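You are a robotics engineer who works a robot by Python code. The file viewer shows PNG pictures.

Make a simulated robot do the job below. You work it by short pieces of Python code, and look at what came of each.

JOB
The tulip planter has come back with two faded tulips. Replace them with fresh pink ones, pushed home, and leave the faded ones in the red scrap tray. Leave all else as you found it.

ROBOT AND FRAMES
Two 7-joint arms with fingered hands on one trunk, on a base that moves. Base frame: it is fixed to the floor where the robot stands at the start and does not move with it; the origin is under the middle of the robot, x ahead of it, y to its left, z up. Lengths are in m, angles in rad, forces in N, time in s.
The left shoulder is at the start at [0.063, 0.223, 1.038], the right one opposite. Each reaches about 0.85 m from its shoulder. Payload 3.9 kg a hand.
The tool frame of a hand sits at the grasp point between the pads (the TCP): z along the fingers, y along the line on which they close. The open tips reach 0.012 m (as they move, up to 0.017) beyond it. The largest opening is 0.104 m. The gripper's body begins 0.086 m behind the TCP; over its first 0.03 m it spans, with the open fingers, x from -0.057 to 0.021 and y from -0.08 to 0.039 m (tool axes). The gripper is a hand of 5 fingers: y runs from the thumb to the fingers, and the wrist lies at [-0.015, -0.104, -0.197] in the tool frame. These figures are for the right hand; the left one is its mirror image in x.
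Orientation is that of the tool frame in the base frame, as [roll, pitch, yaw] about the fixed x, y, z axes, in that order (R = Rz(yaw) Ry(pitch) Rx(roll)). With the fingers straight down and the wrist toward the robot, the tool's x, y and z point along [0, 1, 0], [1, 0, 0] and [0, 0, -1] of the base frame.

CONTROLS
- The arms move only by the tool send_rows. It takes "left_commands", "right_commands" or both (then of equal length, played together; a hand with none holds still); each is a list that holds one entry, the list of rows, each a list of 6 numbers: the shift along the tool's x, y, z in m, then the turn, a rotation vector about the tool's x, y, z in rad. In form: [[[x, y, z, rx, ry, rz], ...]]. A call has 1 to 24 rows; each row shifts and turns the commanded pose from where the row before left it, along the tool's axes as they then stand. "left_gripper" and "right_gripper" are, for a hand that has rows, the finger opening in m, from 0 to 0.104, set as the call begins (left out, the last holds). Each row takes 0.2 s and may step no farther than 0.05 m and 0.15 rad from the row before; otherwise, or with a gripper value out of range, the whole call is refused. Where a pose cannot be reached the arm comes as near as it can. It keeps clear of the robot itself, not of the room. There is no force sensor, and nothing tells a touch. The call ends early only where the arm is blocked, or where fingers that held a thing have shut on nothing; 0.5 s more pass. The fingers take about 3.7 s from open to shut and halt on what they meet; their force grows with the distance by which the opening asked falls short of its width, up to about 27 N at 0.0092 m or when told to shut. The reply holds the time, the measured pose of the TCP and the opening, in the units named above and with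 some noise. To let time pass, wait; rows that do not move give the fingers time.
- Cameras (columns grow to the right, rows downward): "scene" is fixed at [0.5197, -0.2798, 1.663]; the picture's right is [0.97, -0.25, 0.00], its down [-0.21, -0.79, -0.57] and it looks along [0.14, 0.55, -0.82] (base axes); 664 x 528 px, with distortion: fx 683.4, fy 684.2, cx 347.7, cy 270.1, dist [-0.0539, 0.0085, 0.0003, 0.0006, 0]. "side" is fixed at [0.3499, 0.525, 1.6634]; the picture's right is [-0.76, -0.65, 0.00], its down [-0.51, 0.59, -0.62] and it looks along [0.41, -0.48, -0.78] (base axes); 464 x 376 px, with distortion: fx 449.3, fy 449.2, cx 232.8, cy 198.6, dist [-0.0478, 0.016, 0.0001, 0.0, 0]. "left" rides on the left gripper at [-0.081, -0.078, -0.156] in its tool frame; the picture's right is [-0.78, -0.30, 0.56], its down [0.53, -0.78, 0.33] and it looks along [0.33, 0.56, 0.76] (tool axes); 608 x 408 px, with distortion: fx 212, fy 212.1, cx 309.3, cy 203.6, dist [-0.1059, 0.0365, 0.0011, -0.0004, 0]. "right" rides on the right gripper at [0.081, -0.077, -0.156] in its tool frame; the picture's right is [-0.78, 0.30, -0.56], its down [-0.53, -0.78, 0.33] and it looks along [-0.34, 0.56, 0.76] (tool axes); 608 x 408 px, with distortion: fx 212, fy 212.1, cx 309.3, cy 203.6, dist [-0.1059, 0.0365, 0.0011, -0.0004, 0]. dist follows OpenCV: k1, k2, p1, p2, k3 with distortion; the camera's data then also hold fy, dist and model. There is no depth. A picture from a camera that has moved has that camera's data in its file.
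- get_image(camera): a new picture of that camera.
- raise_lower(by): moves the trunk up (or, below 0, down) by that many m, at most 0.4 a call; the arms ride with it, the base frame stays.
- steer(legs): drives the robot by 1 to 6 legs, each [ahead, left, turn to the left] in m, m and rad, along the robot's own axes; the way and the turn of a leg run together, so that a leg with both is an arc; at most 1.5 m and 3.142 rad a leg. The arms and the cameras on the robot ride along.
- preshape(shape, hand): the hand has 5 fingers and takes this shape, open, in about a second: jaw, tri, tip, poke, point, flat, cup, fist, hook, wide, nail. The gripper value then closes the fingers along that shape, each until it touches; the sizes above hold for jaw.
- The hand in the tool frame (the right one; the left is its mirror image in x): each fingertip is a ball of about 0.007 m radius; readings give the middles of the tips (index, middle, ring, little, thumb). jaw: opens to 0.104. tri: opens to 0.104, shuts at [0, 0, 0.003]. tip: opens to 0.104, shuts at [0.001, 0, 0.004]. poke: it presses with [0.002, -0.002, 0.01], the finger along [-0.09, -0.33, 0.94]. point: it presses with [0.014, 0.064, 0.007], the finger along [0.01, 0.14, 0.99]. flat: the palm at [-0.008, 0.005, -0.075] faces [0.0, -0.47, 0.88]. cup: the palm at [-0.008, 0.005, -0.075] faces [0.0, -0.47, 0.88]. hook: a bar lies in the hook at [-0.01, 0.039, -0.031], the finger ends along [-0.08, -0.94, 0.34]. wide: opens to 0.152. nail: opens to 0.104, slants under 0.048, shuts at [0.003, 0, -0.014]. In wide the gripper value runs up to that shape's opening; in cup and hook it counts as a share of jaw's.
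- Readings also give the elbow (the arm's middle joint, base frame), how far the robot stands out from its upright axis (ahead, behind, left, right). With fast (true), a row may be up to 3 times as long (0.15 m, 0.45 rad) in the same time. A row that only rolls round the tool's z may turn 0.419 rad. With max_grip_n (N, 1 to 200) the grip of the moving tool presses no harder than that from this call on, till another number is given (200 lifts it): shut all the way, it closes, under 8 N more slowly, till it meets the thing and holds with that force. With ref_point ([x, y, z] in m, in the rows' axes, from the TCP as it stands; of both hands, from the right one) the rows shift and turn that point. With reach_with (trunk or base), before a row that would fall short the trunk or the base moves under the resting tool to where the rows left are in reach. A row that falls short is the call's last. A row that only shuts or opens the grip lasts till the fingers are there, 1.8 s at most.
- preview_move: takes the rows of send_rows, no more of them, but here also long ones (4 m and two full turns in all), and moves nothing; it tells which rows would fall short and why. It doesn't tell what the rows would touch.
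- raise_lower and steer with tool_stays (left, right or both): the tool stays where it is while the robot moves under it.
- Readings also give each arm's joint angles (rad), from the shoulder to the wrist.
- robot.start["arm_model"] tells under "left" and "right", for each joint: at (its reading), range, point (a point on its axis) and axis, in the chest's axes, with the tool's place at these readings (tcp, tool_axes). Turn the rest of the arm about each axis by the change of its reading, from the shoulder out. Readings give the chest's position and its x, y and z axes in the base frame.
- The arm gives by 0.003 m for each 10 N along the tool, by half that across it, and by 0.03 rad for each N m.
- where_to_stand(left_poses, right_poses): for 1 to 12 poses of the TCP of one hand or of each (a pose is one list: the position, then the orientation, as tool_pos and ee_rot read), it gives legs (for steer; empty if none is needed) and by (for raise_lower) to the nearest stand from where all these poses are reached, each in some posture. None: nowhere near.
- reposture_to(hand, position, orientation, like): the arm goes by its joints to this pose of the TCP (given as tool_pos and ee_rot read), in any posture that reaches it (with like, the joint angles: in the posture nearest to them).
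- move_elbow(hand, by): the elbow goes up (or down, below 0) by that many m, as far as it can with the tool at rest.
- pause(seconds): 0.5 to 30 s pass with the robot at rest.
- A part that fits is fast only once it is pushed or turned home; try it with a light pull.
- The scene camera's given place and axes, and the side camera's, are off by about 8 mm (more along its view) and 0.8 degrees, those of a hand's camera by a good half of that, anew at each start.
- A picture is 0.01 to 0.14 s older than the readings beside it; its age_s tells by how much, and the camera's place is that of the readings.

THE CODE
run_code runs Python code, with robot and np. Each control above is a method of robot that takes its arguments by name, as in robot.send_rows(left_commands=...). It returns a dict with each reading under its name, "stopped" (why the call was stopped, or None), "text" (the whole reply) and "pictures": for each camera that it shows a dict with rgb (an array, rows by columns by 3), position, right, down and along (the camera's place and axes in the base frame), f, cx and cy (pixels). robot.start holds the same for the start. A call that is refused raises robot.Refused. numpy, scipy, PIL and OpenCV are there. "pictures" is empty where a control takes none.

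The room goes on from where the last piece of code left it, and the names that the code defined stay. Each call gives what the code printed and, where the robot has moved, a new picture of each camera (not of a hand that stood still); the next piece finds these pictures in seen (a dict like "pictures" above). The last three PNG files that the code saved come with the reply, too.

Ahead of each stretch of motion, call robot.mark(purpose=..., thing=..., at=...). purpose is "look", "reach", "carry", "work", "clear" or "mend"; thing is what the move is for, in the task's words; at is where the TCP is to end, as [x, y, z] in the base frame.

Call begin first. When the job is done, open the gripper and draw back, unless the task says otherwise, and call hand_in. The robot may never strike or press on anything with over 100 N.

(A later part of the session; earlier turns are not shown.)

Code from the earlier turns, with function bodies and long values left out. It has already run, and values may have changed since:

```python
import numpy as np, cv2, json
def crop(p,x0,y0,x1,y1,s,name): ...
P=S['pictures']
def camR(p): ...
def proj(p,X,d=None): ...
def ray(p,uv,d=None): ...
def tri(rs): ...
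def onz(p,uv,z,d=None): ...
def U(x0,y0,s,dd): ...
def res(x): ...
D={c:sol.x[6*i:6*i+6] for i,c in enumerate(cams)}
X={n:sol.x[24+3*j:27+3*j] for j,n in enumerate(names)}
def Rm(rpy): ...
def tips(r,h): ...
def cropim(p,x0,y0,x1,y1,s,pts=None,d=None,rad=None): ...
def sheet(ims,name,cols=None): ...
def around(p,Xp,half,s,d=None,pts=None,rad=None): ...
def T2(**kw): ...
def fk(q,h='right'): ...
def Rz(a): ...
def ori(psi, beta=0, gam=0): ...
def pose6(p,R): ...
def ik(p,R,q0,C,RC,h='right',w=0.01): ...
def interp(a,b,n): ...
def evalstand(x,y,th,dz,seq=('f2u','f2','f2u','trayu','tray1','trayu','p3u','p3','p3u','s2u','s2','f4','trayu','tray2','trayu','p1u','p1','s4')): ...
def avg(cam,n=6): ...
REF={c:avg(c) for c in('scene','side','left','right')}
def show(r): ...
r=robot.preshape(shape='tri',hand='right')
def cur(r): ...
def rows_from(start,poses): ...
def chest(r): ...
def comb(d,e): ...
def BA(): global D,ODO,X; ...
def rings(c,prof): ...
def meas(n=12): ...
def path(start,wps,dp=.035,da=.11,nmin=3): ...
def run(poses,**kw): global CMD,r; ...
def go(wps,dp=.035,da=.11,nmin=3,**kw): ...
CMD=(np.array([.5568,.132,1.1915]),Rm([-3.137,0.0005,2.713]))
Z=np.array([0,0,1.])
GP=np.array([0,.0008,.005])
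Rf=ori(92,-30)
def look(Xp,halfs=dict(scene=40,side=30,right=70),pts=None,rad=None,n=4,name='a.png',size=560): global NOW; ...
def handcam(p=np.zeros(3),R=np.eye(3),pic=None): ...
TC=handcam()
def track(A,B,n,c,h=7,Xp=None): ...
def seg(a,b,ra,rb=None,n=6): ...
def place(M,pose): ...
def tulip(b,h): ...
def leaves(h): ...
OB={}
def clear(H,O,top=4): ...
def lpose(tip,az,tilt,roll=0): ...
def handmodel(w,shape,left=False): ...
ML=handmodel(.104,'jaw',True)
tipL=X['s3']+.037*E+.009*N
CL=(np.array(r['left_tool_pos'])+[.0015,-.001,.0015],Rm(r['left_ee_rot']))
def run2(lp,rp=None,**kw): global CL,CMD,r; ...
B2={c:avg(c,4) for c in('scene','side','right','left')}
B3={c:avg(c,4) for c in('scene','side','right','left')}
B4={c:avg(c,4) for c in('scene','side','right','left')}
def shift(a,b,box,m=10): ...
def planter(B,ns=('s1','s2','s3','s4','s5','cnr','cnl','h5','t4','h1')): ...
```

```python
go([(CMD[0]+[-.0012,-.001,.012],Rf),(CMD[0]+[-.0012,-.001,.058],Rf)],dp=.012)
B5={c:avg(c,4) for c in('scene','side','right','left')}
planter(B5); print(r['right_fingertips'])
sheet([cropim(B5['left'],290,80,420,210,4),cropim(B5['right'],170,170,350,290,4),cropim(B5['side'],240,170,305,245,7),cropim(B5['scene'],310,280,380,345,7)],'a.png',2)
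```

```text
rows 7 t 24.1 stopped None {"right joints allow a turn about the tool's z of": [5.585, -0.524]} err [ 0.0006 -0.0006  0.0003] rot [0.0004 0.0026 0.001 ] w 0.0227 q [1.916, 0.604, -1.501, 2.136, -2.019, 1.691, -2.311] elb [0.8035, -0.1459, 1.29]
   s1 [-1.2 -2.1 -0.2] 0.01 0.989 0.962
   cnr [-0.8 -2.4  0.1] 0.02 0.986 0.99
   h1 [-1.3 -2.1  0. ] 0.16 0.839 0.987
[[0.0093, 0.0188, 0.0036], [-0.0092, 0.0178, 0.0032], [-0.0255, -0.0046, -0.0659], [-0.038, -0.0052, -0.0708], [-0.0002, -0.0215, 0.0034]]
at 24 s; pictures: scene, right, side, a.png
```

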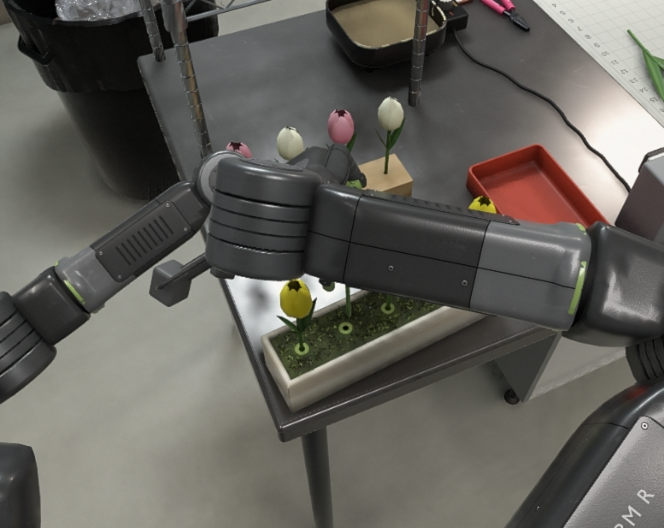

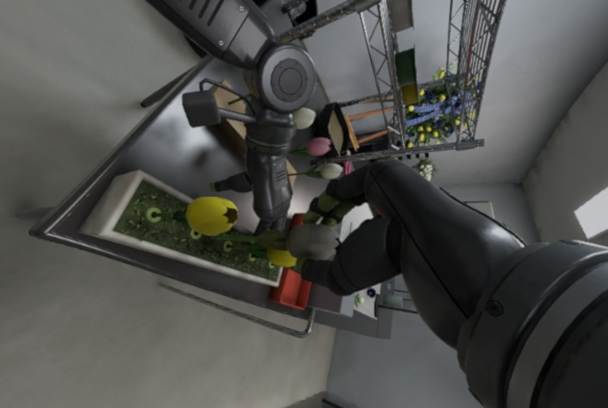

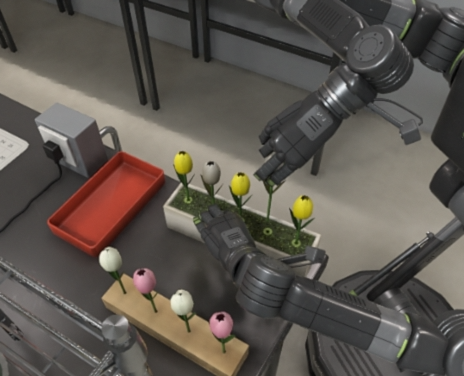

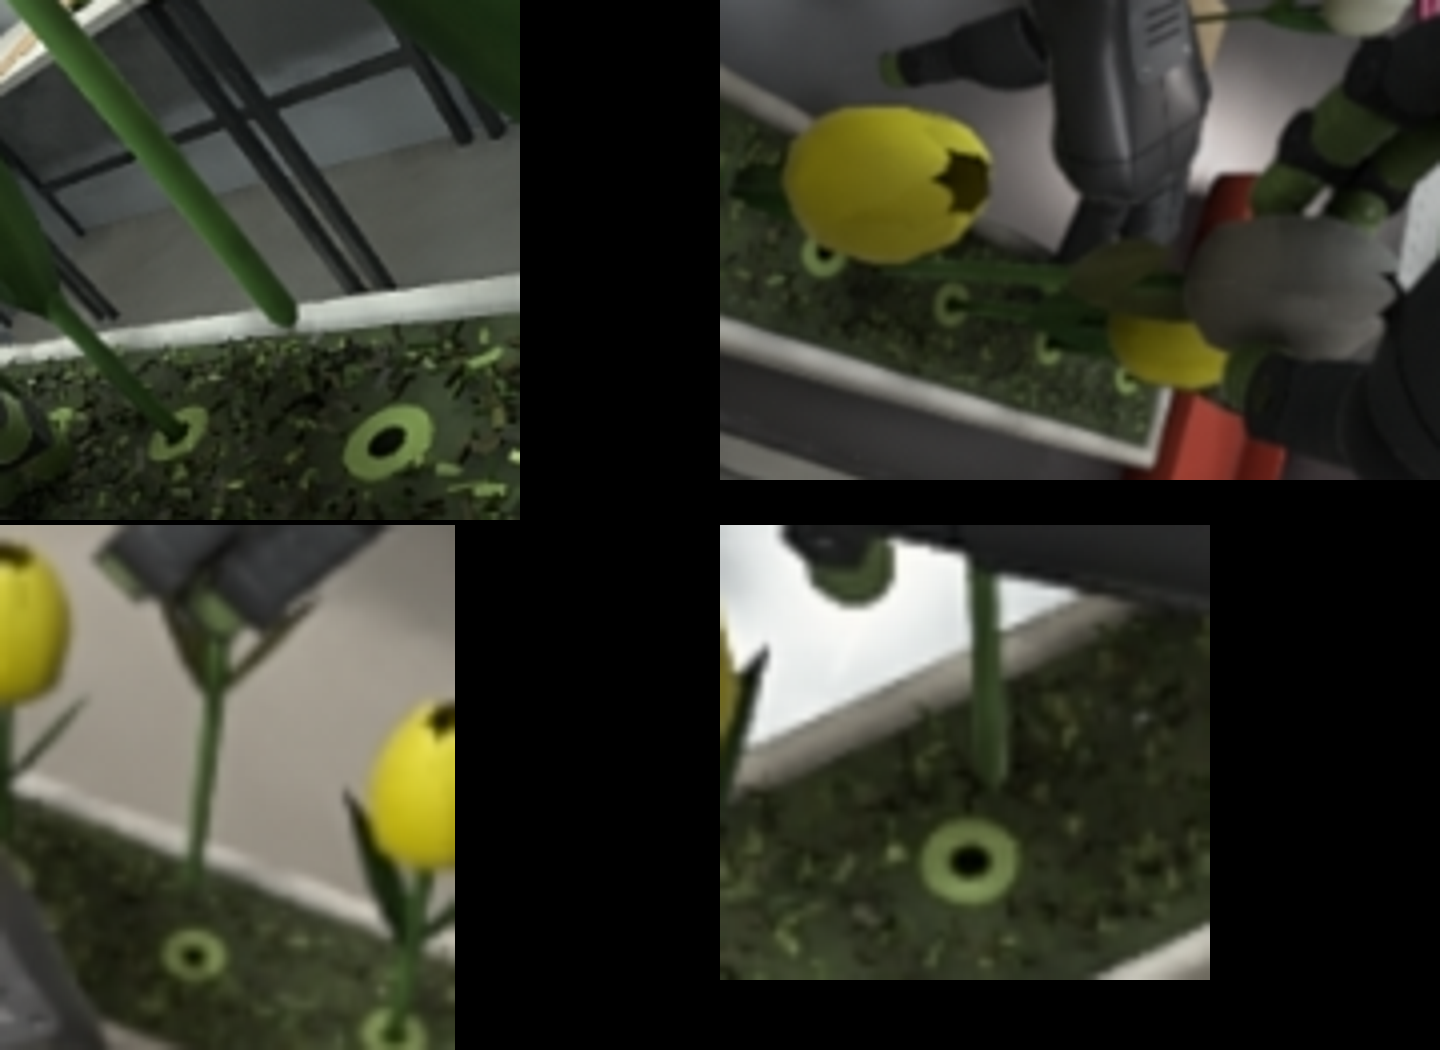

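```python
def triN(B,**kw): return tri([ray(B[c],uv,D[c]) for c,uv in kw.items()])
def px(x0,y0,s,u,v): return (x0+(u+.5)/s-.5,y0+(v+.5)/s-.5)
tip,e=triN(B5,left=px(290,80,4,288,320),scene=px(310,280,7,990-720,782-525)); print(tip,e)
so,e=triN(B5,left=px(290,80,4,388,442),scene=px(310,280,7,970-720,860-525)); print(so,e, X['s2'])
tipT=CMD[1].T@(tip-CMD[0]); print('tip in tool',tipT,np.linalg.norm(tipT-GP),np.degrees(np.arctan2((tipT-GP)[0],(tipT-GP)[2])))
a=U(440,120,5,dict(nl=(148,240),fl=(495,122),fr=(978,685),nr=(600,848),b1=(875,530),b2=(1028,215)))
b=U(20,90,6,dict(nl=(435,948),fl=(166,792),fr=(605,368),nr=(862,487),b1=(412,525),b2=(330,290)))
TRAY={k:T2(scene=a[k],side=b[k])[0] for k in a}; print(TRAY)
print('floor corner',onz(P['scene'],px(440,120,5,465,212),.891,D['scene']),onz(P['side'],px(20,90,6,625,440),.891,D['side']))
print('table',T2(side=px(80,130,4,882,618),left=px(300,0,5,767,795)))
TCn=np.mean([TRAY[k] for k in('nl','fl','fr','nr')],0); TA=(TRAY['nl']+TRAY['fl']-TRAY['nr']-TRAY['fr'])/2; TA[2]=0; Ltray=np.linalg.norm(TA); TA/=Ltray; TB=np.cross(TA,Z)
print(TCn,Ltray,np.degrees(np.arctan2(TA[1],TA[0])))
OB['tray']=np.array(sum([seg(TRAY[i],TRAY[j],.003,n=50) for i,j in(('nl','fl'),('fl','fr'),('fr','nr'),('nr','nl'))],[]))
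OB['outlet']=np.array(sum([seg(TRAY['b1']-t*TA+.003*TB,TRAY['b2']-t*TA+.003*TB,.005,n=15) for t in np.arange(0,.075,.01)],[]))
OB.pop('tul2'); OB.pop('leaf2')
def withtulip(tipT,w=.028):
    M=handmodel(w,'tri'); s=(tipT-GP)/np.linalg.norm(tipT-GP); lx=np.cross([0,1,0],s)
    M['stem']=np.array(seg(GP,tipT,.003,n=25)+seg(GP+.004*s,GP-.01*s,.0165,n=3))
    M['leaves']=np.array(seg(GP+.062*s,GP+.012*s+.028*lx,.007)+seg(GP+.062*s,GP+.012*s-.028*lx,.007)); return M
def laypose(side,beta,tipT):
    R=ori(np.degrees(np.arctan2(TB[1],TB[0])),beta); t=TCn+TA*(Ltray/2-.017)+side*TB; t[2]=.891+.005
    return (t-R@tipT,R)
for beta in(38,42,45):
    LP=laypose(.02,beta,tipT); print(beta,LP[0],clear(place(withtulip(tipT,.05),LP),OB,7))
```

```text
[0.6248 0.1093 0.9874] [np.float64(0.0003098435710925372), np.float64(0.00030984357109248143)]
[0.6212 0.1108 0.9592] [np.float64(0.0006070354524458754), np.float64(0.0006070354524457415)] [0.6231 0.113  0.9577]
tip in tool [ 0.07   -0.0028  0.1316] 0.14470152982514944 28.918745809356516
{'nl': array([0.8683, 0.3451, 0.9275]), 'fl': array([0.9883, 0.3659, 0.9271]), 'fr': array([1.0286, 0.1369, 0.9286]), 'nr': array([0.9085, 0.115 , 0.9274]), 'b1': array([1.0563, 0.2199, 0.8871]), 'b2': array([1.0529, 0.2201, 1.0168])}
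floor corner [0.9861 0.3636 0.891 ] [1.0257 0.1383 0.891 ]
table (array([0.5254, 0.1254, 0.8853]), [np.float64(0.000329574155641226), np.float64(0.00032957415564127896)])
[0.9484 0.2407 0.9277] 0.23301979251800656 99.94481319901796
38 [0.9772 0.2086 0.9567] [(0.005, 'stem', 'table'), (0.0103, 'middle', 'tray'), (0.0109, 'middle', 'outlet'), (0.0208, 'index', 'tray'), (0.0245, 'index', 'outlet'), (0.0246, 'stem', 'tray'), (0.0259, 'ring', 'outlet')]
42 [0.9779 0.2047 0.947 ] [(0.0011, 'middle', 'tray'), (0.005, 'stem', 'table'), (0.0108, 'middle', 'outlet'), (0.012, 'index', 'tray'), (0.0133, 'ring', 'tray'), (0.0179, 'leaves', 'table'), (0.0206, 'stem', 'tray')]
45 [0.9783 0.2023 0.9396] [(-0.0032, 'middle', 'tray'), (0.002, 'ring', 'tray'), (0.005, 'stem', 'table'), (0.0053, 'index', 'tray'), (0.0109, 'leaves', 'table'), (0.0114, 'middle', 'outlet'), (0.0186, 'stem', 'tray')]
at 24 s; pictures: none, as the robot has not moved
```

```python
HL={'L'+k:v for k,v in place(ML,CL).items()}
def tippose(t,psi,beta,tipT): R=ori(psi,beta); return (np.array(t)-R@tipT,R)
def check(pp,M,O,top=3):
    q=np.array(r['right_joint angles']); C,RC=chest(r); worst=1
    for ps in pp:
        q,e=ik(*ps,q,C,RC); J=C+fk(q)[2]@RC.T; H=place(M,ps); H['fore']=np.array(seg(J[3],J[5],.06,.045,10))
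        cl=clear(H,O,top); worst=min(worst,cl[0][0]); print(np.round(ps[0],3),np.round(q,2),round(e,3),cl)
    return worst
LP=laypose(.008,40,tipT)
W=[(np.array([.655,.075,1.15]),ori(88,-28)),(np.array([.80,.085,1.17]),ori(62,-15)),(np.array([.915,.125,1.15]),ori(30,5)),(LP[0]+[-.003,-.012,.07],ori(11,33)),LP]
pp=path(CMD,W,dp=.04,da=.13); print(len(pp))
check(pp,withtulip(tipT),{**OB,**HL})
print(robot.preview_move(right_commands=[rows_from(CMD,pp)])['text'])
```

```text
19
[0.627 0.101 1.14 ] [ 1.92  0.63 -1.49  2.16 -2.01  1.7  -2.31] 0.0 [(0.0224, 'stem', 'leaf3'), (0.0276, 'leaves', 'tul3'), (0.0283, 'leaves', 'leaf3')]
[0.645 0.079 1.147] [ 1.94  0.71 -1.47  2.21 -1.96  1.72 -2.31] 0.0 [(0.035, 'leaves', 'tul3'), (0.0355, 'stem', 'leaf3'), (0.0362, 'stem', 'rimR')]
[0.683 0.076 1.156] [ 1.94  0.8  -1.46  2.16 -1.94  1.71 -2.34] 0.0 [(0.0308, 'leaves', 'tul3'), (0.0324, 'stem', 'tul3'), (0.0431, 'stem', 'leaf3')]
[0.722 0.078 1.163] [ 1.94  0.87 -1.45  2.08 -1.94  1.7  -2.36] 0.0 [(0.039, 'stem', 'tul3'), (0.0419, 'leaves', 'tul3'), (0.0451, 'leaves', 'tul4')]
[0.757 0.08  1.167] [ 1.93  0.91 -1.45  1.99 -1.94  1.69 -2.36] 0.0 [(0.0364, 'stem', 'tul4'), (0.0416, 'leaves', 'tul4'), (0.0447, 'stem', 'leaf4')]
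[0.79  0.084 1.17 ] [ 1.93  0.94 -1.45  1.89 -1.94  1.68 -2.35] 0.0 [(0.0377, 'stem', 'tul4'), (0.0419, 'stem', 'leaf4'), (0.0463, 'stem', 'leaf5')]
[0.819 0.088 1.17 ] [ 1.91  0.96 -1.45  1.8  -1.95  1.67 -2.32] 0.0 [(0.0322, 'stem', 'tul5'), (0.0364, 'stem', 'leaf5'), (0.0411, 'stem', 'leaf4')]
[0.844 0.094 1.168] [ 1.9   0.96 -1.45  1.72 -1.96  1.66 -2.28] 0.0 [(0.0236, 'stem', 'tul5'), (0.0275, 'stem', 'leaf5'), (0.0438, 'leaves', 'tul5')]
[0.867 0.101 1.164] [ 1.88  0.96 -1.45  1.64 -1.98  1.64 -2.22] 0.0 [(0.0176, 'stem', 'leaf5'), (0.0265, 'stem', 'tul5'), (0.0502, 'leaves', 'tul5')]
[0.888 0.11  1.16 ] [ 1.86  0.96 -1.45  1.56 -2.    1.61 -2.15] 0.0 [(0.0252, 'stem', 'leaf5'), (0.0412, 'stem', 'tul5'), (0.0613, 'leaves', 'tul5')]
[0.907 0.12  1.154] [ 1.84  0.95 -1.45  1.5  -2.01  1.57 -2.07] 0.0 [(0.0445, 'stem', 'leaf5'), (0.0621, 'stem', 'tul5'), (0.0706, 'leaves', 'leaf5')]
[0.923 0.131 1.144] [ 1.8   0.96 -1.44  1.45 -2.03  1.5  -1.99] 0.0 [(0.068, 'stem', 'leaf5'), (0.0806, 'leaves', 'leaf5'), (0.0848, 'stem', 'rimR')]
[0.935 0.145 1.125] [ 1.74  0.97 -1.43  1.43 -2.06  1.41 -1.88] 0.0 [(0.0804, 'stem', 'tray'), (0.0913, 'stem', 'leaf5'), (0.0915, 'leaves', 'leaf5')]
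[0.946 0.16  1.1  ] [ 1.67  0.98 -1.43  1.43 -2.1   1.3  -1.75] 0.0 [(0.0702, 'stem', 'tray'), (0.1011, 'thumb', 'leaf5'), (0.107, 'leaves', 'leaf5')]
[0.955 0.175 1.07 ] [ 1.59  0.99 -1.43  1.42 -2.17  1.18 -1.6 ] 0.0 [(0.0629, 'stem', 'tray'), (0.0804, 'middle', 'outlet'), (0.0897, 'stem', 'table')]
[0.962 0.189 1.034] [ 1.49  0.99 -1.43  1.41 -2.25  1.05 -1.44] 0.0 [(0.0453, 'stem', 'tray'), (0.0473, 'middle', 'outlet'), (0.0613, 'ring', 'outlet')]
[0.965 0.198 0.995] [ 1.4   0.98 -1.43  1.39 -2.35  0.91 -1.31] 0.0 [(0.0211, 'stem', 'tray'), (0.0273, 'middle', 'outlet'), (0.039, 'stem', 'table')]
[0.966 0.203 0.966] [ 1.32  0.97 -1.43  1.36 -2.42  0.82 -1.22] 0.0 [(0.0161, 'stem', 'table'), (0.0223, 'stem', 'tray'), (0.0264, 'middle', 'outlet')]
[0.966 0.205 0.952] [ 1.29  0.97 -1.43  1.35 -2.46  0.78 -1.18] 0.0 [(0.005, 'stem', 'table'), (0.0202, 'middle', 'tray'), (0.0209, 'ring', 'tray')]
every row is in reach
right fingertips at the last pose, as now bent (base frame): [[0.983, 0.216, 0.954], [0.984, 0.202, 0.943], [0.972, 0.142, 0.986], [0.973, 0.129, 0.982], [0.944, 0.201, 0.949]]
at 24 s; pictures: scene, side
```

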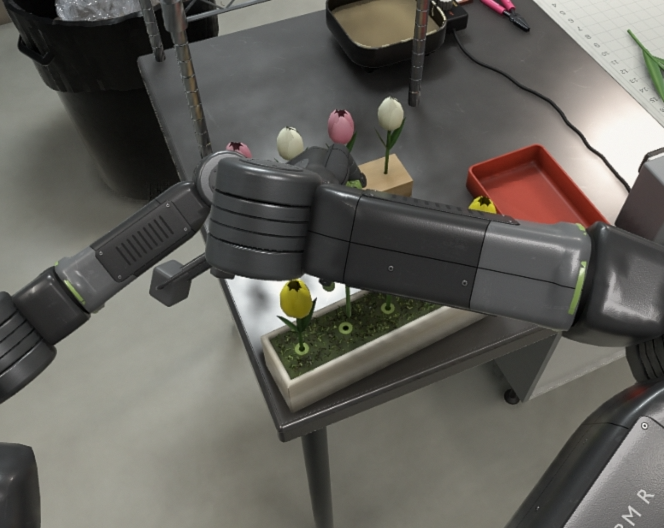

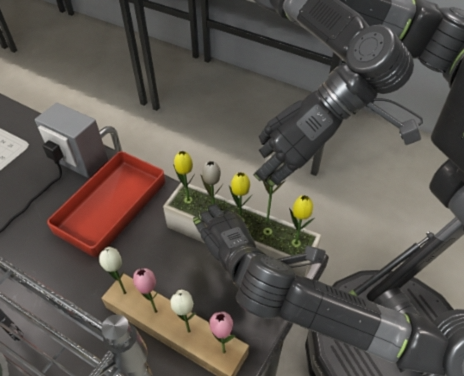

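```python
LP=laypose(.008,42,tipT)
W=[(np.array([.655,.075,1.15]),ori(88,-28)),(np.array([.80,.08,1.17]),ori(62,-16)),(np.array([.915,.12,1.15]),ori(30,5)),(LP[0]+[-.004,-.018,.07],ori(11,33)),LP]
robot.mark(purpose='carry',thing='first faded tulip to the red scrap tray',at=LP[0].tolist())
go(W,dp=.04,da=.13)
print(np.array(r['left_tool_pos'])-CL[0],r['chest position'])
look(LP[0]+.04*TA,dict(scene=90,side=65,right=130),pts=[LP[0]+LP[1]@tipT])
```

```text
rows 19 t 29.0 stopped None {"right joints allow a turn about the tool's z of": [1.571, -1.92]} err [ 0.0007 -0.0024 -0.0007] rot [-0.001   0.0056 -0.0033] w 0.0262 q [1.281, 0.986, -1.447, 1.368, -2.491, 0.733, -1.119] elb [0.8557, -0.2513, 1.1431]
[ 0.0015 -0.001   0.0025] [0.3188, -0.2581, 1.1993]
crop origin 468 109 3
crop origin 37 122 4
crop origin 139 102 2
at 29 s; pictures: scene, right, side, a.png
```

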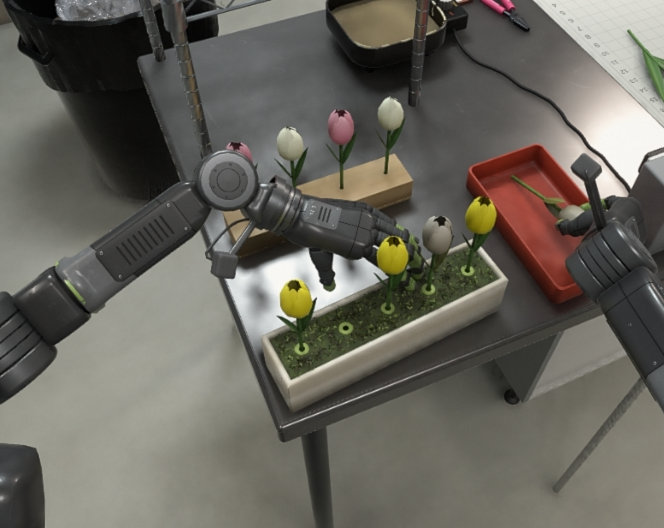

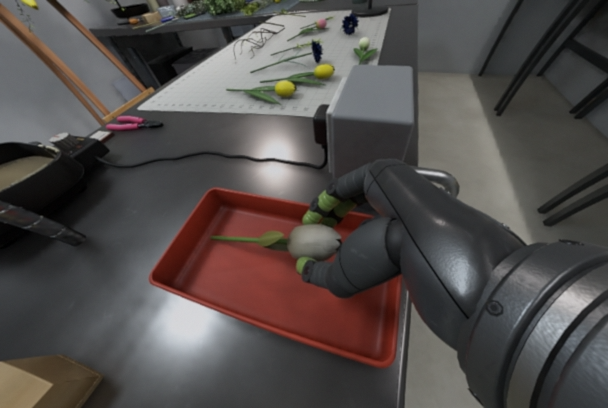

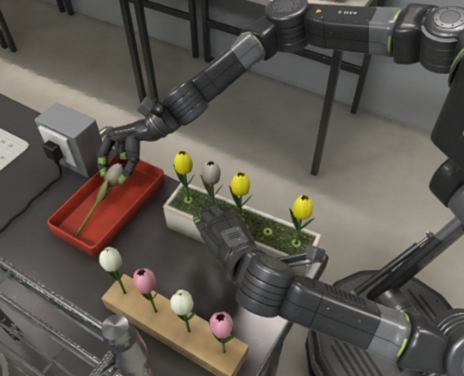

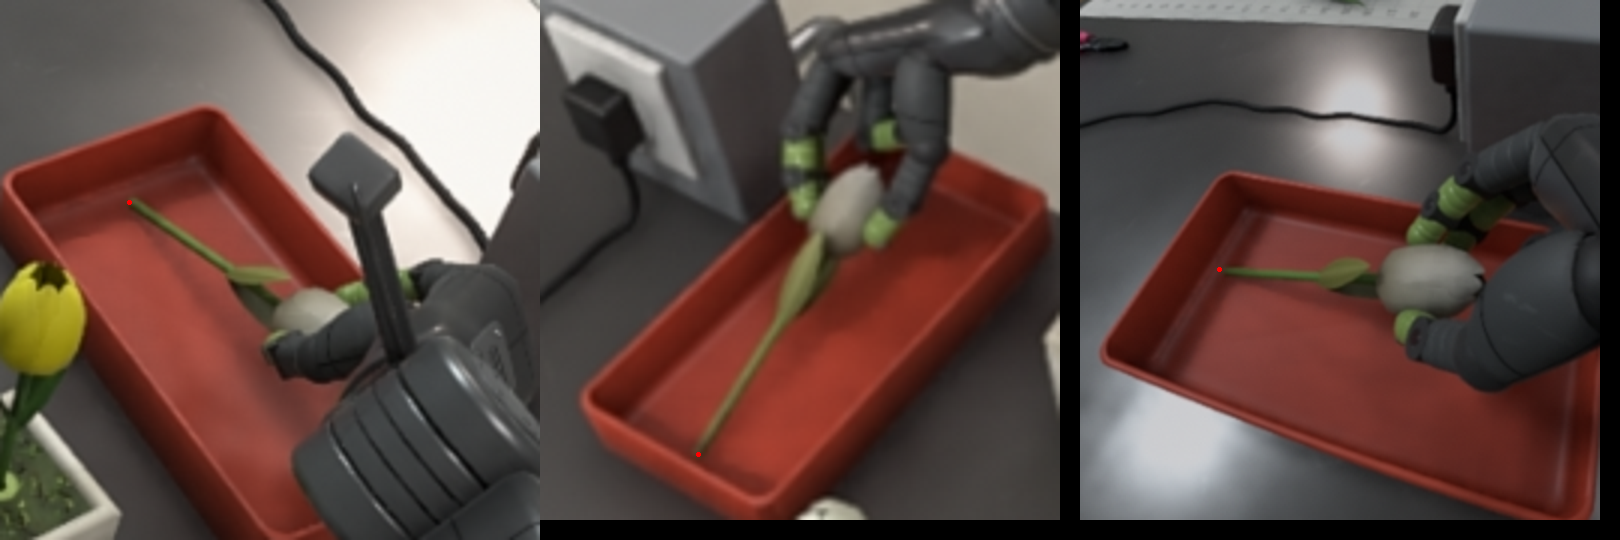

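```python
planter(NOW,('s1','s3','s5','h1','h3','h4','h5','cnr'))
def locate(B,n):
    h=12 if n[0] in'hg' else 7
    a=track(REF,B,n,'scene',h); b=track(REF,B,n,'side',h); assert min(a[2],b[2])>.8,(a,b); return T2(scene=a[0],side=b[0])[0]
h4=locate(NOW,'h4'); print(h4)
OFF=np.array([.0004,-.001,0])  # measured minus commanded
g4=np.r_[h4[:2],1.0645]-Rf@GP-OFF
up=(LP[0]+[-.006,-.01,.07],ori(13,36))
W=[up,(np.array([.89,.17,1.135]),ori(42,10)),(np.array([.80,.15,1.155]),ori(72,-17)),(g4+.06*Z,Rf),(g4,Rf)]
pp=path((LP[0]-.003*Z,LP[1]),W,dp=.04,da=.135); print(len(pp))
O={**OB,**HL}; O.pop('leaf4')
worst=check(pp,handmodel(.058,'tri'),O,2)
robot.mark(purpose='clear',thing='first faded tulip in the red scrap tray',at=up[0].tolist())
go([(LP[0]-.003*Z,LP[1])],nmin=3,right_gripper=.046)
print(r['right_fingertips'])
```

```text
s1 [-1.3 -2.2 -0.2] 0.01 0.988 0.967
   s5 [-2.   0.7  0. ] 0.0 0.987 0.944
   h1 [-1.3 -2.2  0.1] 0.09 0.985 0.991
   h3 [-1.6 -0.8 -0.2] 0.0 0.966 0.986
   h4 [-1.9 -0.1  0. ] 0.08 0.99 0.993
   h5 [-2.1  0.6  0.1] 0.01 0.991 0.99
   cnr [-0.7 -2.5 -0.1] 0.08 0.995 0.995
[0.7343 0.1399 1.067 ]
19
[0.966 0.201 0.958] [ 1.31  0.99 -1.45  1.38 -2.46  0.76 -1.16] 0.0 [(0.0149, 'middle', 'tray'), (0.0219, 'middle', 'outlet')]
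[0.964 0.197 0.987] [ 1.37  1.01 -1.45  1.41 -2.37  0.83 -1.26] 0.0 [(0.0236, 'middle', 'outlet'), (0.0382, 'index', 'outlet')]
[0.958 0.191 1.026] [ 1.47  1.02 -1.44  1.43 -2.25  0.94 -1.42] 0.0 [(0.0407, 'middle', 'outlet'), (0.0541, 'index', 'outlet')]
[0.947 0.186 1.061] [ 1.56  1.01 -1.43  1.43 -2.14  1.05 -1.62] 0.0 [(0.071, 'middle', 'outlet'), (0.0783, 'index', 'outlet')]
[0.934 0.181 1.087] [ 1.63  0.99 -1.42  1.42 -2.06  1.14 -1.78] 0.0 [(0.0732, 'thumb', 'leaf5'), (0.0839, 'thumb', 'tul5')]
[0.92  0.178 1.108] [ 1.68  0.96 -1.42  1.41 -2.    1.22 -1.93] 0.0 [(0.0725, 'thumb', 'leaf5'), (0.0755, 'thumb', 'tul5')]
[0.905 0.174 1.125] [ 1.73  0.94 -1.42  1.41 -1.96  1.29 -2.06] 0.0 [(0.0704, 'thumb', 'tul5'), (0.0753, 'thumb', 'leaf5')]
[0.889 0.17  1.135] [ 1.77  0.91 -1.43  1.42 -1.93  1.35 -2.17] 0.0 [(0.0646, 'thumb', 'tul5'), (0.0778, 'thumb', 'leaf5')]
[0.874 0.166 1.141] [ 1.8   0.89 -1.44  1.44 -1.92  1.4  -2.26] 0.0 [(0.0595, 'thumb', 'tul5'), (0.0797, 'thumb', 'leaf5')]
[0.858 0.162 1.147] [ 1.82  0.87 -1.45  1.48 -1.93  1.44 -2.34] 0.0 [(0.0565, 'thumb', 'tul5'), (0.0829, 'thumb', 'leaf5')]
[0.842 0.158 1.151] [ 1.85  0.85 -1.47  1.53 -1.94  1.47 -2.4 ] 0.0 [(0.0552, 'thumb', 'tul5'), (0.0771, 'index', 'tul5')]
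[0.825 0.155 1.153] [ 1.87  0.83 -1.49  1.59 -1.95  1.5  -2.46] 0.0 [(0.0555, 'thumb', 'tul5'), (0.0661, 'index', 'tul5')]
[0.806 0.151 1.155] [ 1.88  0.83 -1.5   1.66 -1.97  1.51 -2.51] 0.0 [(0.0572, 'thumb', 'tul5'), (0.0573, 'index', 'tul5')]
[0.786 0.148 1.154] [ 1.89  0.82 -1.51  1.74 -1.98  1.51 -2.56] 0.0 [(0.0524, 'index', 'tul5'), (0.0572, 'middle', 'tul5')]
[0.764 0.145 1.15 ] [ 1.89  0.82 -1.52  1.83 -2.01  1.5  -2.59] 0.0 [(0.053, 'index', 'tul5'), (0.0538, 'middle', 'tul5')]
[0.743 0.142 1.142] [ 1.89  0.81 -1.53  1.92 -2.05  1.48 -2.62] 0.0 [(0.045, 'thumb', 'tul4'), (0.0451, 'index', 'tul4')]
[0.731 0.14  1.112] [ 1.84  0.82 -1.57  1.99 -2.12  1.45 -2.6 ] 0.0 [(0.0237, 'thumb', 'tul4'), (0.0244, 'index', 'tul4')]
[0.731 0.14  1.083] [ 1.79  0.83 -1.6   2.01 -2.19  1.42 -2.56] 0.0 [(0.0111, 'thumb', 'tul4'), (0.014, 'index', 'tul4')]
[0.731 0.14  1.069] [ 1.76  0.83 -1.62  2.02 -2.22  1.4  -2.54] 0.0 [(0.0104, 'thumb', 'tul4'), (0.0133, 'middle', 'tul4')]
rows 3 t 30.9 stopped None {"right joints allow a turn about the tool's z of": [1.571, -1.745]} err [ 0.0002 -0.0017 -0.    ] rot [-0.001   0.0056 -0.0033] w 0.0458 q [1.276, 0.986, -1.447, 1.365, -2.496, 0.73, -1.115] elb [0.8492, -0.2562, 1.1405]
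[[0.0089, 0.0307, 0.0034], [-0.0094, 0.0299, 0.0038], [-0.0246, -0.0076, -0.0542], [-0.0369, -0.0087, -0.0624], [0.0001, -0.0313, 0.0026]]
at 31 s; pictures: scene, right, side
```

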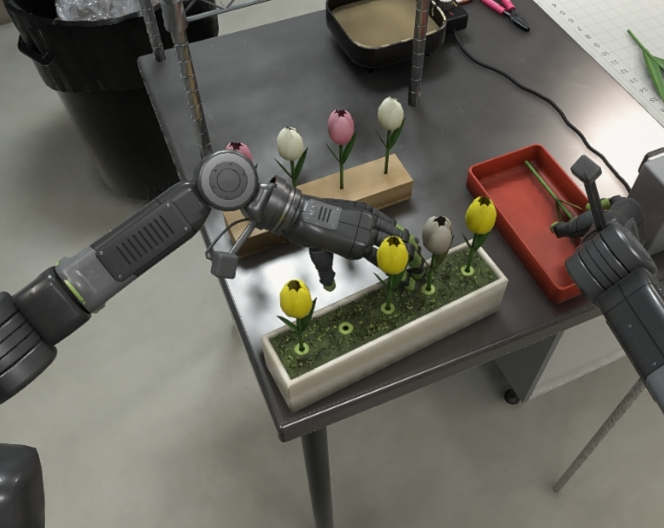

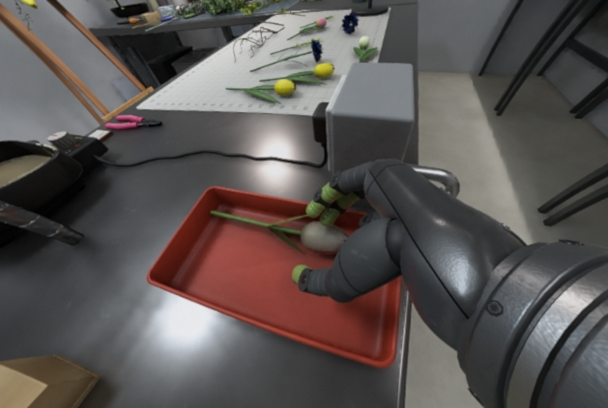

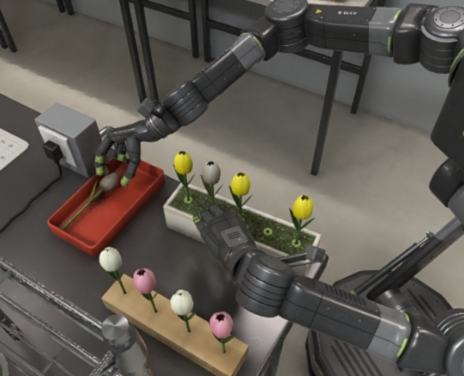

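```python
robot.mark(purpose='reach',thing='second faded tulip',at=g4.tolist())
go(W,dp=.04,da=.135,right_gripper=.056)
look(h4,dict(side=35,right=60,left=70),pts=np.r_[tips(r,'right')[[0,1,4]],[h4]])
print(np.array(r['left_tool_pos'])-CL[0], r['right_fingertips'])
print('expected bloom centre px',proj(TC,GP+Rf.T@(.003*Z),D['right']))
cropim(NOW['right'],270,195,360,285,8).save('b.png')
```

```text
rows 19 t 35.1 stopped None {"right joints allow a turn about the tool's z of": [5.585, -0.349]} err [ 0.0004 -0.0017  0.0002] rot [ 0.0021  0.0047 -0.004 ] w 0.0553 q [1.772, 0.84, -1.62, 2.026, -2.213, 1.396, -2.532] elb [0.84, -0.2045, 1.2398]
crop origin 176 138 8
crop origin 252 182 4
crop origin 156 49 4
[ 0.0014 -0.0013  0.003 ] [[0.0088, 0.035, 0.0046], [-0.0089, 0.0346, 0.0041], [-0.0246, -0.0076, -0.0542], [-0.0364, -0.0078, -0.0616], [0.0, -0.036, 0.0025]]
expected bloom centre px [[311.2826 241.6659]]
at 35 s; pictures: scene, right, side, a.png, b.png
```

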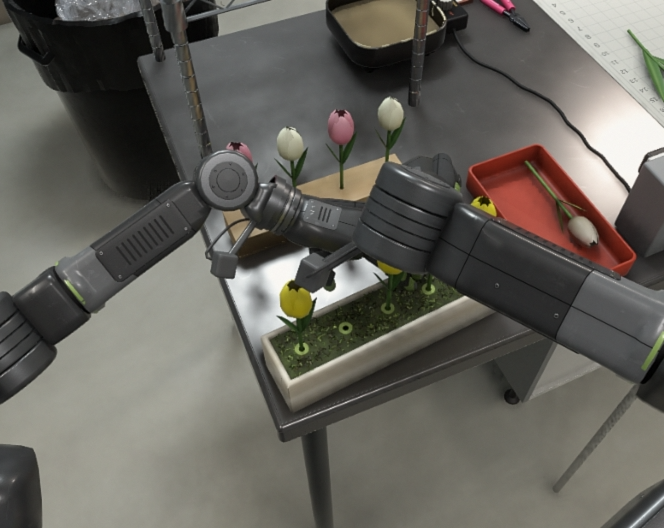

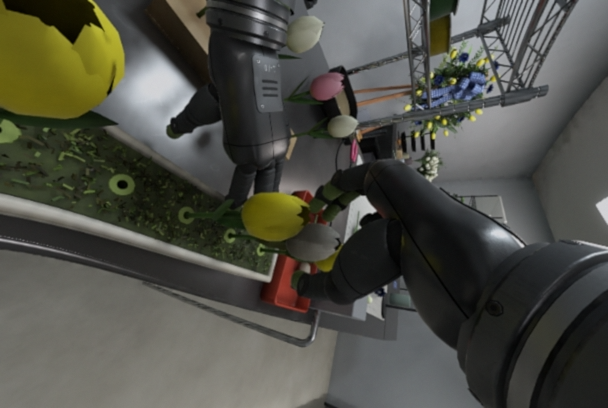

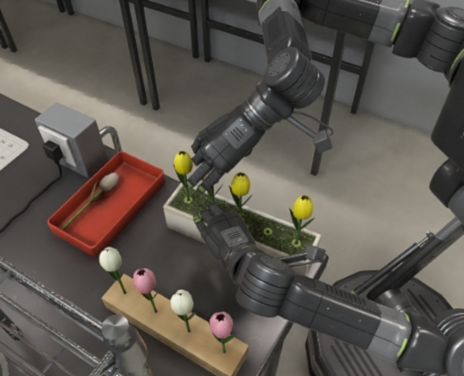

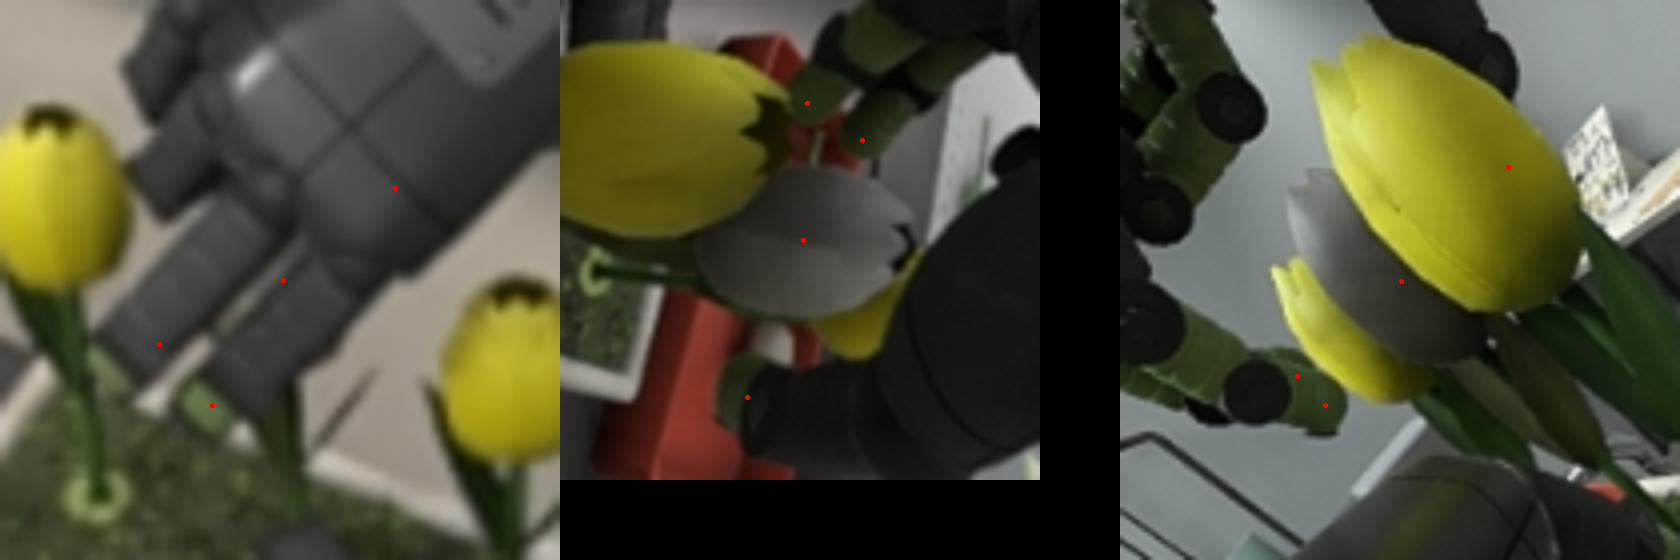

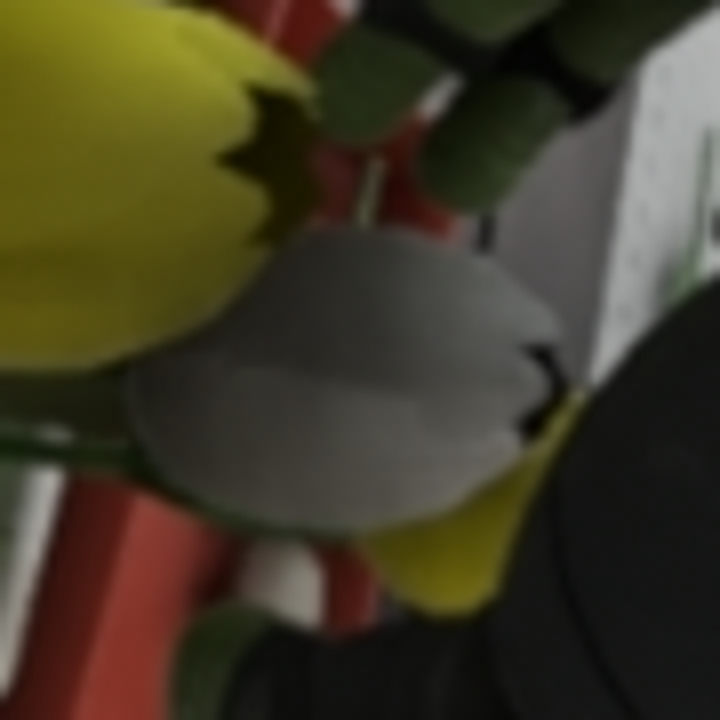

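```python
robot.mark(purpose='work',thing='second faded tulip, pulled out',at=(CMD[0]+.065*Z).tolist())
run([CMD],right_gripper=0.0,max_grip_n=12); print(r['right_fingertips'])
assert .018<r['right_grip_width']<.031
go([(CMD[0]+.010*Z,Rf)],nmin=4)
B6={c:avg(c,4) for c in('scene','side','right','left')}
planter(B6,('s1','h1','cnr'))
s5=track(B5,B6,'s5','side'); cf=track(B5,B6,'cfl','side'); print(s5,cf)
if abs(cf[1][1])<1.2:
    go([(CMD[0]+.055*Z,Rf)],dp=.014)
B7={c:avg(c,4) for c in('scene','side','right','left')}
sheet([cropim(B7['left'],240,100,370,230,4),cropim(B7['right'],170,170,350,290,4),cropim(B7['side'],180,150,245,225,7),cropim(B7['scene'],400,245,470,310,7)],'a.png',2)
```

```text
rows 1 t 37.3 stopped None {"right joints allow a turn about the tool's z of": [5.585, -0.349]} err [ 0.0009 -0.0012  0.0004] rot [ 0.002   0.0067 -0.006 ] w 0.0254 q [1.772, 0.841, -1.618, 2.025, -2.213, 1.396, -2.532] elb [0.84, -0.2045, 1.2398]
[[0.0097, 0.0192, 0.0045], [-0.0087, 0.0184, 0.003], [-0.0238, -0.0066, -0.0619], [-0.0358, -0.0071, -0.0669], [0.0, -0.0214, 0.0036]]
rows 4 t 39.3 stopped None {"right joints allow a turn about the tool's z of": [5.585, -0.349]} err [ 0.001  -0.0007 -0.0004] rot [ 0.0038  0.0067 -0.004 ] w 0.0248 q [1.787, 0.84, -1.607, 2.021, -2.192, 1.405, -2.545] elb [0.8431, -0.2028, 1.2439]
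   s1 [-1.3 -2.4 -0.2] 0.02 0.989 0.963
   h1 [-1.3 -2.6 -0.4] 0.03 0.881 0.991
   cnr [-0.9 -2.6  0.1] 0.0 0.995 0.996
(array([187.5975, 198.5672]), array([ 0.38, -0.4 ]), 0.95) (array([163.0912, 204.2598]), array([ 0.39, -0.49]), 0.998)
rows 6 t 40.8 stopped None {"right joints allow a turn about the tool's z of": [5.76, -0.349]} err [-0.0009 -0.0009 -0.0014] rot [-0.0005  0.0006 -0.0036] w 0.0239 q [1.88, 0.819, -1.546, 1.972, -2.073, 1.473, -2.623] elb [0.8374, -0.203, 1.2677]
at 41 s; pictures: scene, right, side, a.png
```

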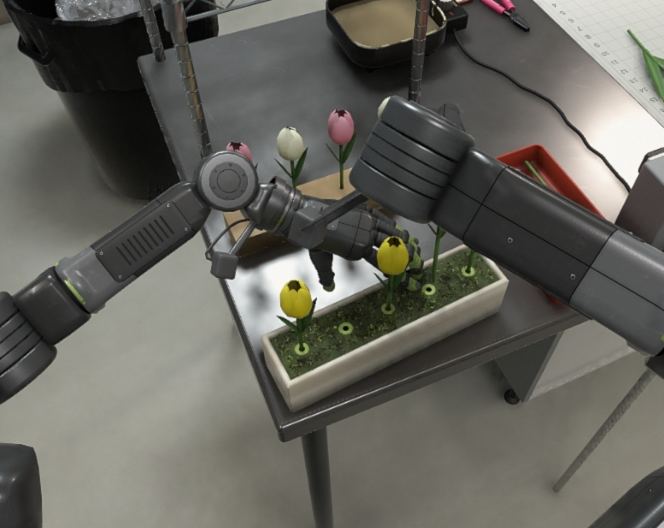

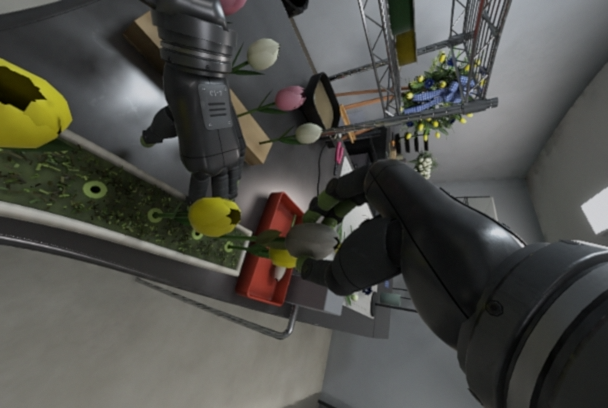

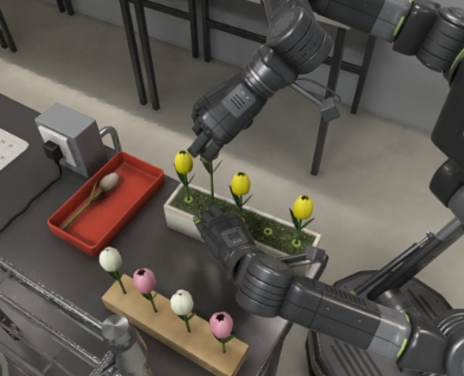

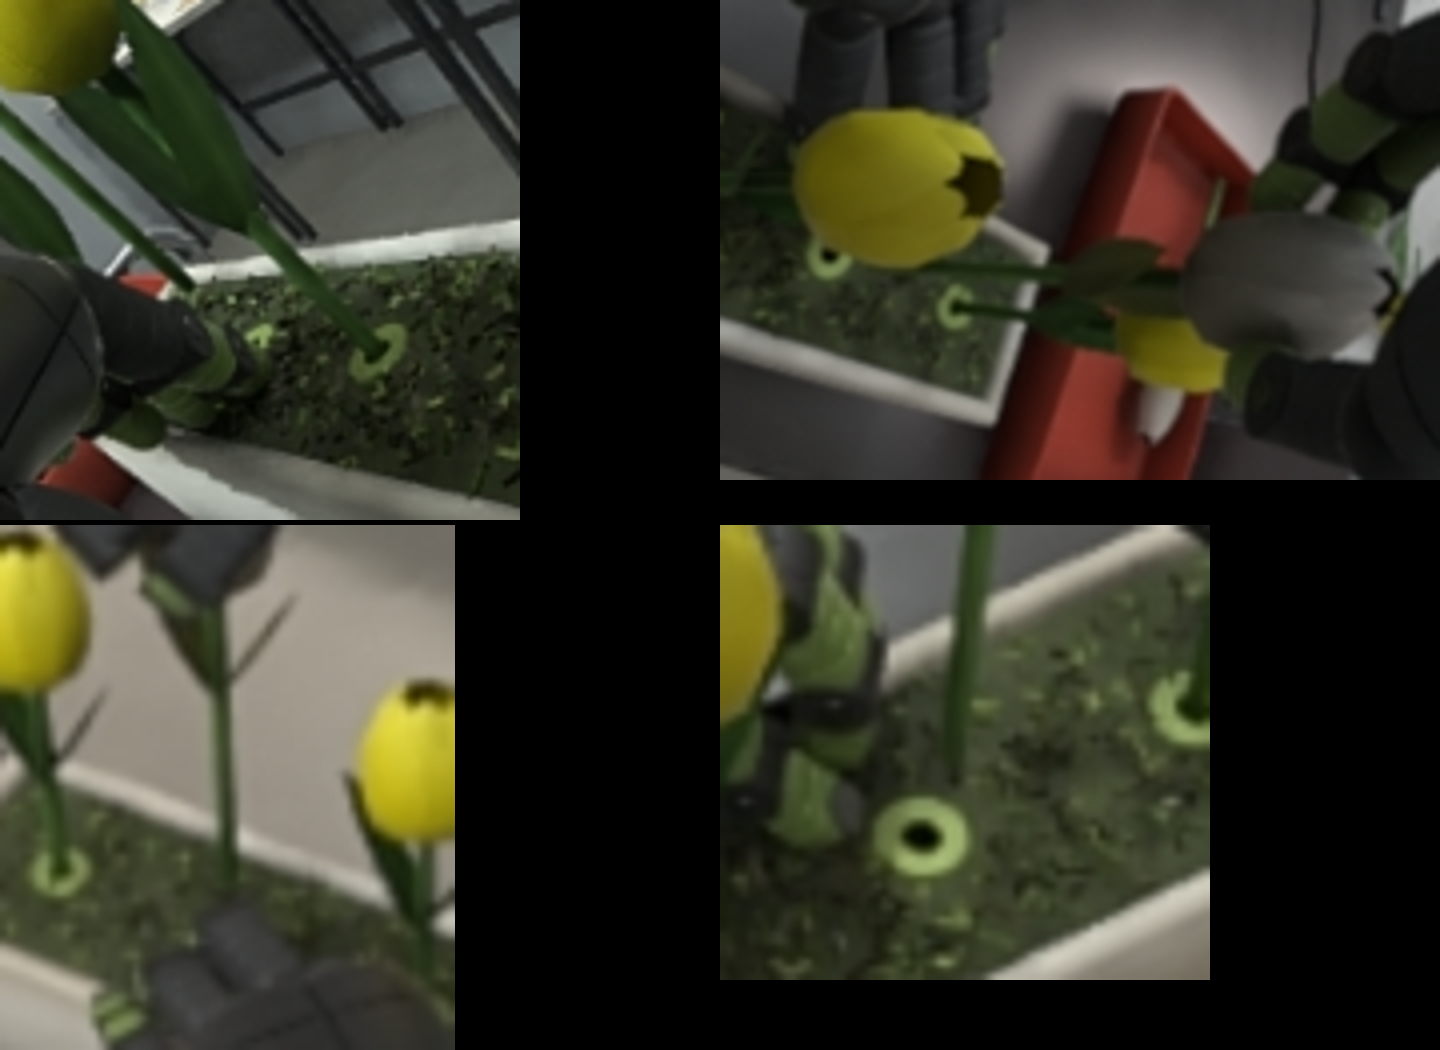

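```python
tip,e=triN(B7,left=px(240,100,4,190,288),scene=px(400,245,7,952-720,778-525),side=px(180,150,7,229,882-525)); print(tip,e)
tipT=CMD[1].T@(tip-CMD[0]); print('tip in tool',tipT,np.linalg.norm(tipT-GP))
OB.pop('tul4'); OB.pop('leaf4')
b1=T2(scene=(583,231),side=(108,183))[0]; print('first bloom',b1,(b1-TCn)@TB,(b1-TCn)@TA)
OB['scrap1']=np.array(seg(b1-.008*TA,b1+.008*TA,.0165,n=3)+seg(b1,b1+.145*TA,.003,n=20))
LP=laypose(-.019,42,tipT)
W=[(np.array([.762,.098,1.152]),ori(86,-28)),(np.array([.85,.09,1.165]),ori(58,-16)),(np.array([.915,.12,1.145]),ori(30,5)),(LP[0]+[-.002,-.018,.07],ori(11,33)),LP]
pp=path(CMD,W,dp=.04,da=.13); print(len(pp))
worst=check(pp,withtulip(tipT),OB,3)
LW=[(CL[0]+.012*Z,CL[1]),lpose(tipL+[-.03,.033,.027],-26,23,2),lpose([.52,.23,1.07],-12,16,2),lpose([.39,.24,1.12],0,12,2)]
lp=[(CL[0]+.005*Z,CL[1])]; lp+=path(lp[0],LW,dp=.03,da=.1); print(len(lp))
wl=[clear(place(ML,ps),OB,1)[0] for ps in lp]; print(wl)
assert worst>.003 and min(w[0] for w in wl)>.002
robot.mark(purpose='carry',thing='second faded tulip to the red scrap tray',at=LP[0].tolist())
run2(lp,pp)
look(LP[0]+.04*TA,dict(scene=90,side=65,right=130),pts=[LP[0]+LP[1]@tipT])
```

```text
[0.7375 0.1364 0.9821] [np.float64(0.0012339393746513185), np.float64(0.001530223582816155), np.float64(0.0012447479839316135)]
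tip in tool [ 0.0708 -0.0037  0.1343] 0.14748611924303492
first bloom [0.9931 0.2091 0.9058] 0.03849004889705892 -0.03886159013786285
19
[0.738 0.129 1.138] [ 1.89  0.84 -1.54  1.98 -2.06  1.49 -2.63] 0.0 [(0.0233, 'stem', 'leaf5'), (0.0272, 'stem', 'leaf3'), (0.0279, 'leaves', 'leaf5')]
[0.752 0.105 1.148] [ 1.92  0.91 -1.52  2.02 -2.02  1.52 -2.62] 0.0 [(0.0336, 'stem', 'rimR'), (0.0376, 'stem', 'leaf5'), (0.0386, 'leaves', 'tul5')]
[0.779 0.095 1.156] [ 1.93  0.94 -1.52  1.97 -2.    1.56 -2.59] 0.0 [(0.0402, 'leaves', 'tul5'), (0.0426, 'stem', 'tul5'), (0.0449, 'stem', 'rimR')]
[0.802 0.092 1.16 ] [ 1.93  0.95 -1.51  1.9  -1.99  1.59 -2.55] 0.0 [(0.0417, 'leaves', 'tul5'), (0.0422, 'stem', 'tul5'), (0.0504, 'stem', 'rimR')]
[0.822 0.091 1.163] [ 1.94  0.96 -1.51  1.84 -1.99  1.61 -2.5 ] 0.0 [(0.0433, 'stem', 'tul5'), (0.0461, 'leaves', 'tul5'), (0.0522, 'stem', 'leaf5')]
[0.84  0.09  1.165] [ 1.93  0.96 -1.51  1.77 -1.99  1.63 -2.44] 0.0 [(0.045, 'stem', 'tul5'), (0.0503, 'stem', 'leaf5'), (0.0521, 'leaves', 'tul5')]
[0.858 0.09  1.165] [ 1.93  0.96 -1.51  1.71 -1.98  1.63 -2.38] 0.0 [(0.0464, 'stem', 'tul5'), (0.0465, 'stem', 'leaf5'), (0.0559, 'stem', 'rimR')]
[0.874 0.094 1.163] [ 1.91  0.96 -1.5   1.64 -1.99  1.63 -2.32] 0.0 [(0.0409, 'stem', 'leaf5'), (0.0466, 'stem', 'tul5'), (0.0546, 'stem', 'rimR')]
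[0.888 0.1   1.159] [ 1.9   0.96 -1.5   1.59 -1.99  1.61 -2.24] 0.0 [(0.0377, 'stem', 'leaf5'), (0.0489, 'stem', 'tul5'), (0.0561, 'stem', 'rimR')]
[0.901 0.108 1.154] [ 1.87  0.96 -1.49  1.54 -2.    1.58 -2.15] 0.0 [(0.0398, 'stem', 'leaf5'), (0.0558, 'stem', 'tul5'), (0.0609, 'stem', 'rimR')]
[0.911 0.116 1.148] [ 1.85  0.97 -1.48  1.5  -2.01  1.54 -2.06] 0.0 [(0.0492, 'stem', 'leaf5'), (0.0668, 'stem', 'tul5'), (0.0682, 'stem', 'rimR')]
[0.919 0.126 1.138] [ 1.81  0.98 -1.47  1.49 -2.02  1.49 -1.96] 0.0 [(0.063, 'stem', 'leaf5'), (0.075, 'leaves', 'leaf5'), (0.0753, 'stem', 'rimR')]
[0.926 0.137 1.119] [ 1.76  1.   -1.46  1.5  -2.05  1.41 -1.83] 0.0 [(0.0719, 'stem', 'tray'), (0.0788, 'stem', 'leaf5'), (0.079, 'leaves', 'leaf5')]
[0.931 0.149 1.093] [ 1.69  1.02 -1.46  1.52 -2.11  1.31 -1.68] 0.0 [(0.0574, 'stem', 'tray'), (0.0859, 'thumb', 'leaf5'), (0.0888, 'leaves', 'leaf5')]
[0.935 0.162 1.063] [ 1.6   1.03 -1.47  1.53 -2.18  1.2  -1.51] 0.0 [(0.0431, 'stem', 'tray'), (0.0802, 'thumb', 'leaf5'), (0.0809, 'stem', 'table')]
[0.938 0.175 1.028] [ 1.51  1.03 -1.47  1.54 -2.29  1.07 -1.34] 0.0 [(0.0334, 'stem', 'tray'), (0.059, 'stem', 'table'), (0.0648, 'leaves', 'tray')]
[0.94  0.186 0.99 ] [ 1.4   1.03 -1.48  1.52 -2.41  0.94 -1.18] 0.0 [(0.0258, 'stem', 'tray'), (0.0346, 'stem', 'table'), (0.042, 'leaves', 'tray')]
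[0.941 0.193 0.962] [ 1.32  1.01 -1.47  1.49 -2.5   0.84 -1.08] 0.0 [(0.0146, 'stem', 'table'), (0.0246, 'stem', 'tray'), (0.0282, 'thumb', 'tray')]
[0.941 0.196 0.948] [ 1.29  1.01 -1.47  1.47 -2.56  0.79 -1.03] 0.0 [(0.005, 'stem', 'table'), (0.0145, 'ring', 'tray'), (0.0191, 'thumb', 'tray')]
17
[(0.0039, 'ring', 'rimL'), (0.0056, 'index', 'leaf3'), (0.018, 'middle', 'rimL'), (0.0227, 'wrist', 'rack1'), (0.0259, 'palm', 'rack1'), (0.0342, 'palm', 'rack1'), (0.0452, 'palm', 'rack1'), (0.055, 'palm', 'rack1'), (0.0512, 'ring', 'rack1'), (0.0456, 'ring', 'rack1'), (0.0487, 'ring', 'rack1'), (0.063, 'ring', 'rack1'), (0.0809, 'ring', 'rack1'), (0.1025, 'ring', 'rack1'), (0.1265, 'ring', 'rack1'), (0.1456, 'ring', 'rack1'), (0.1547, 'ring', 'rack1')]
rows 19 t 45.7 stopped None {} errL [-0.0004  0.0007 -0.0007] [-0.0019  0.0028  0.0023] errR [-0.0015 -0.0004  0.0009] w 0.0234 qL [1.075, 0.967, -0.586, 1.899, 1.721, -1.354, -0.353] elbL [-0.0359, 0.1407, 1.115]
crop origin 454 116 3
crop origin 47 126 4
crop origin 141 100 2
at 46 s; pictures: scene, right, left, side, a.png
```

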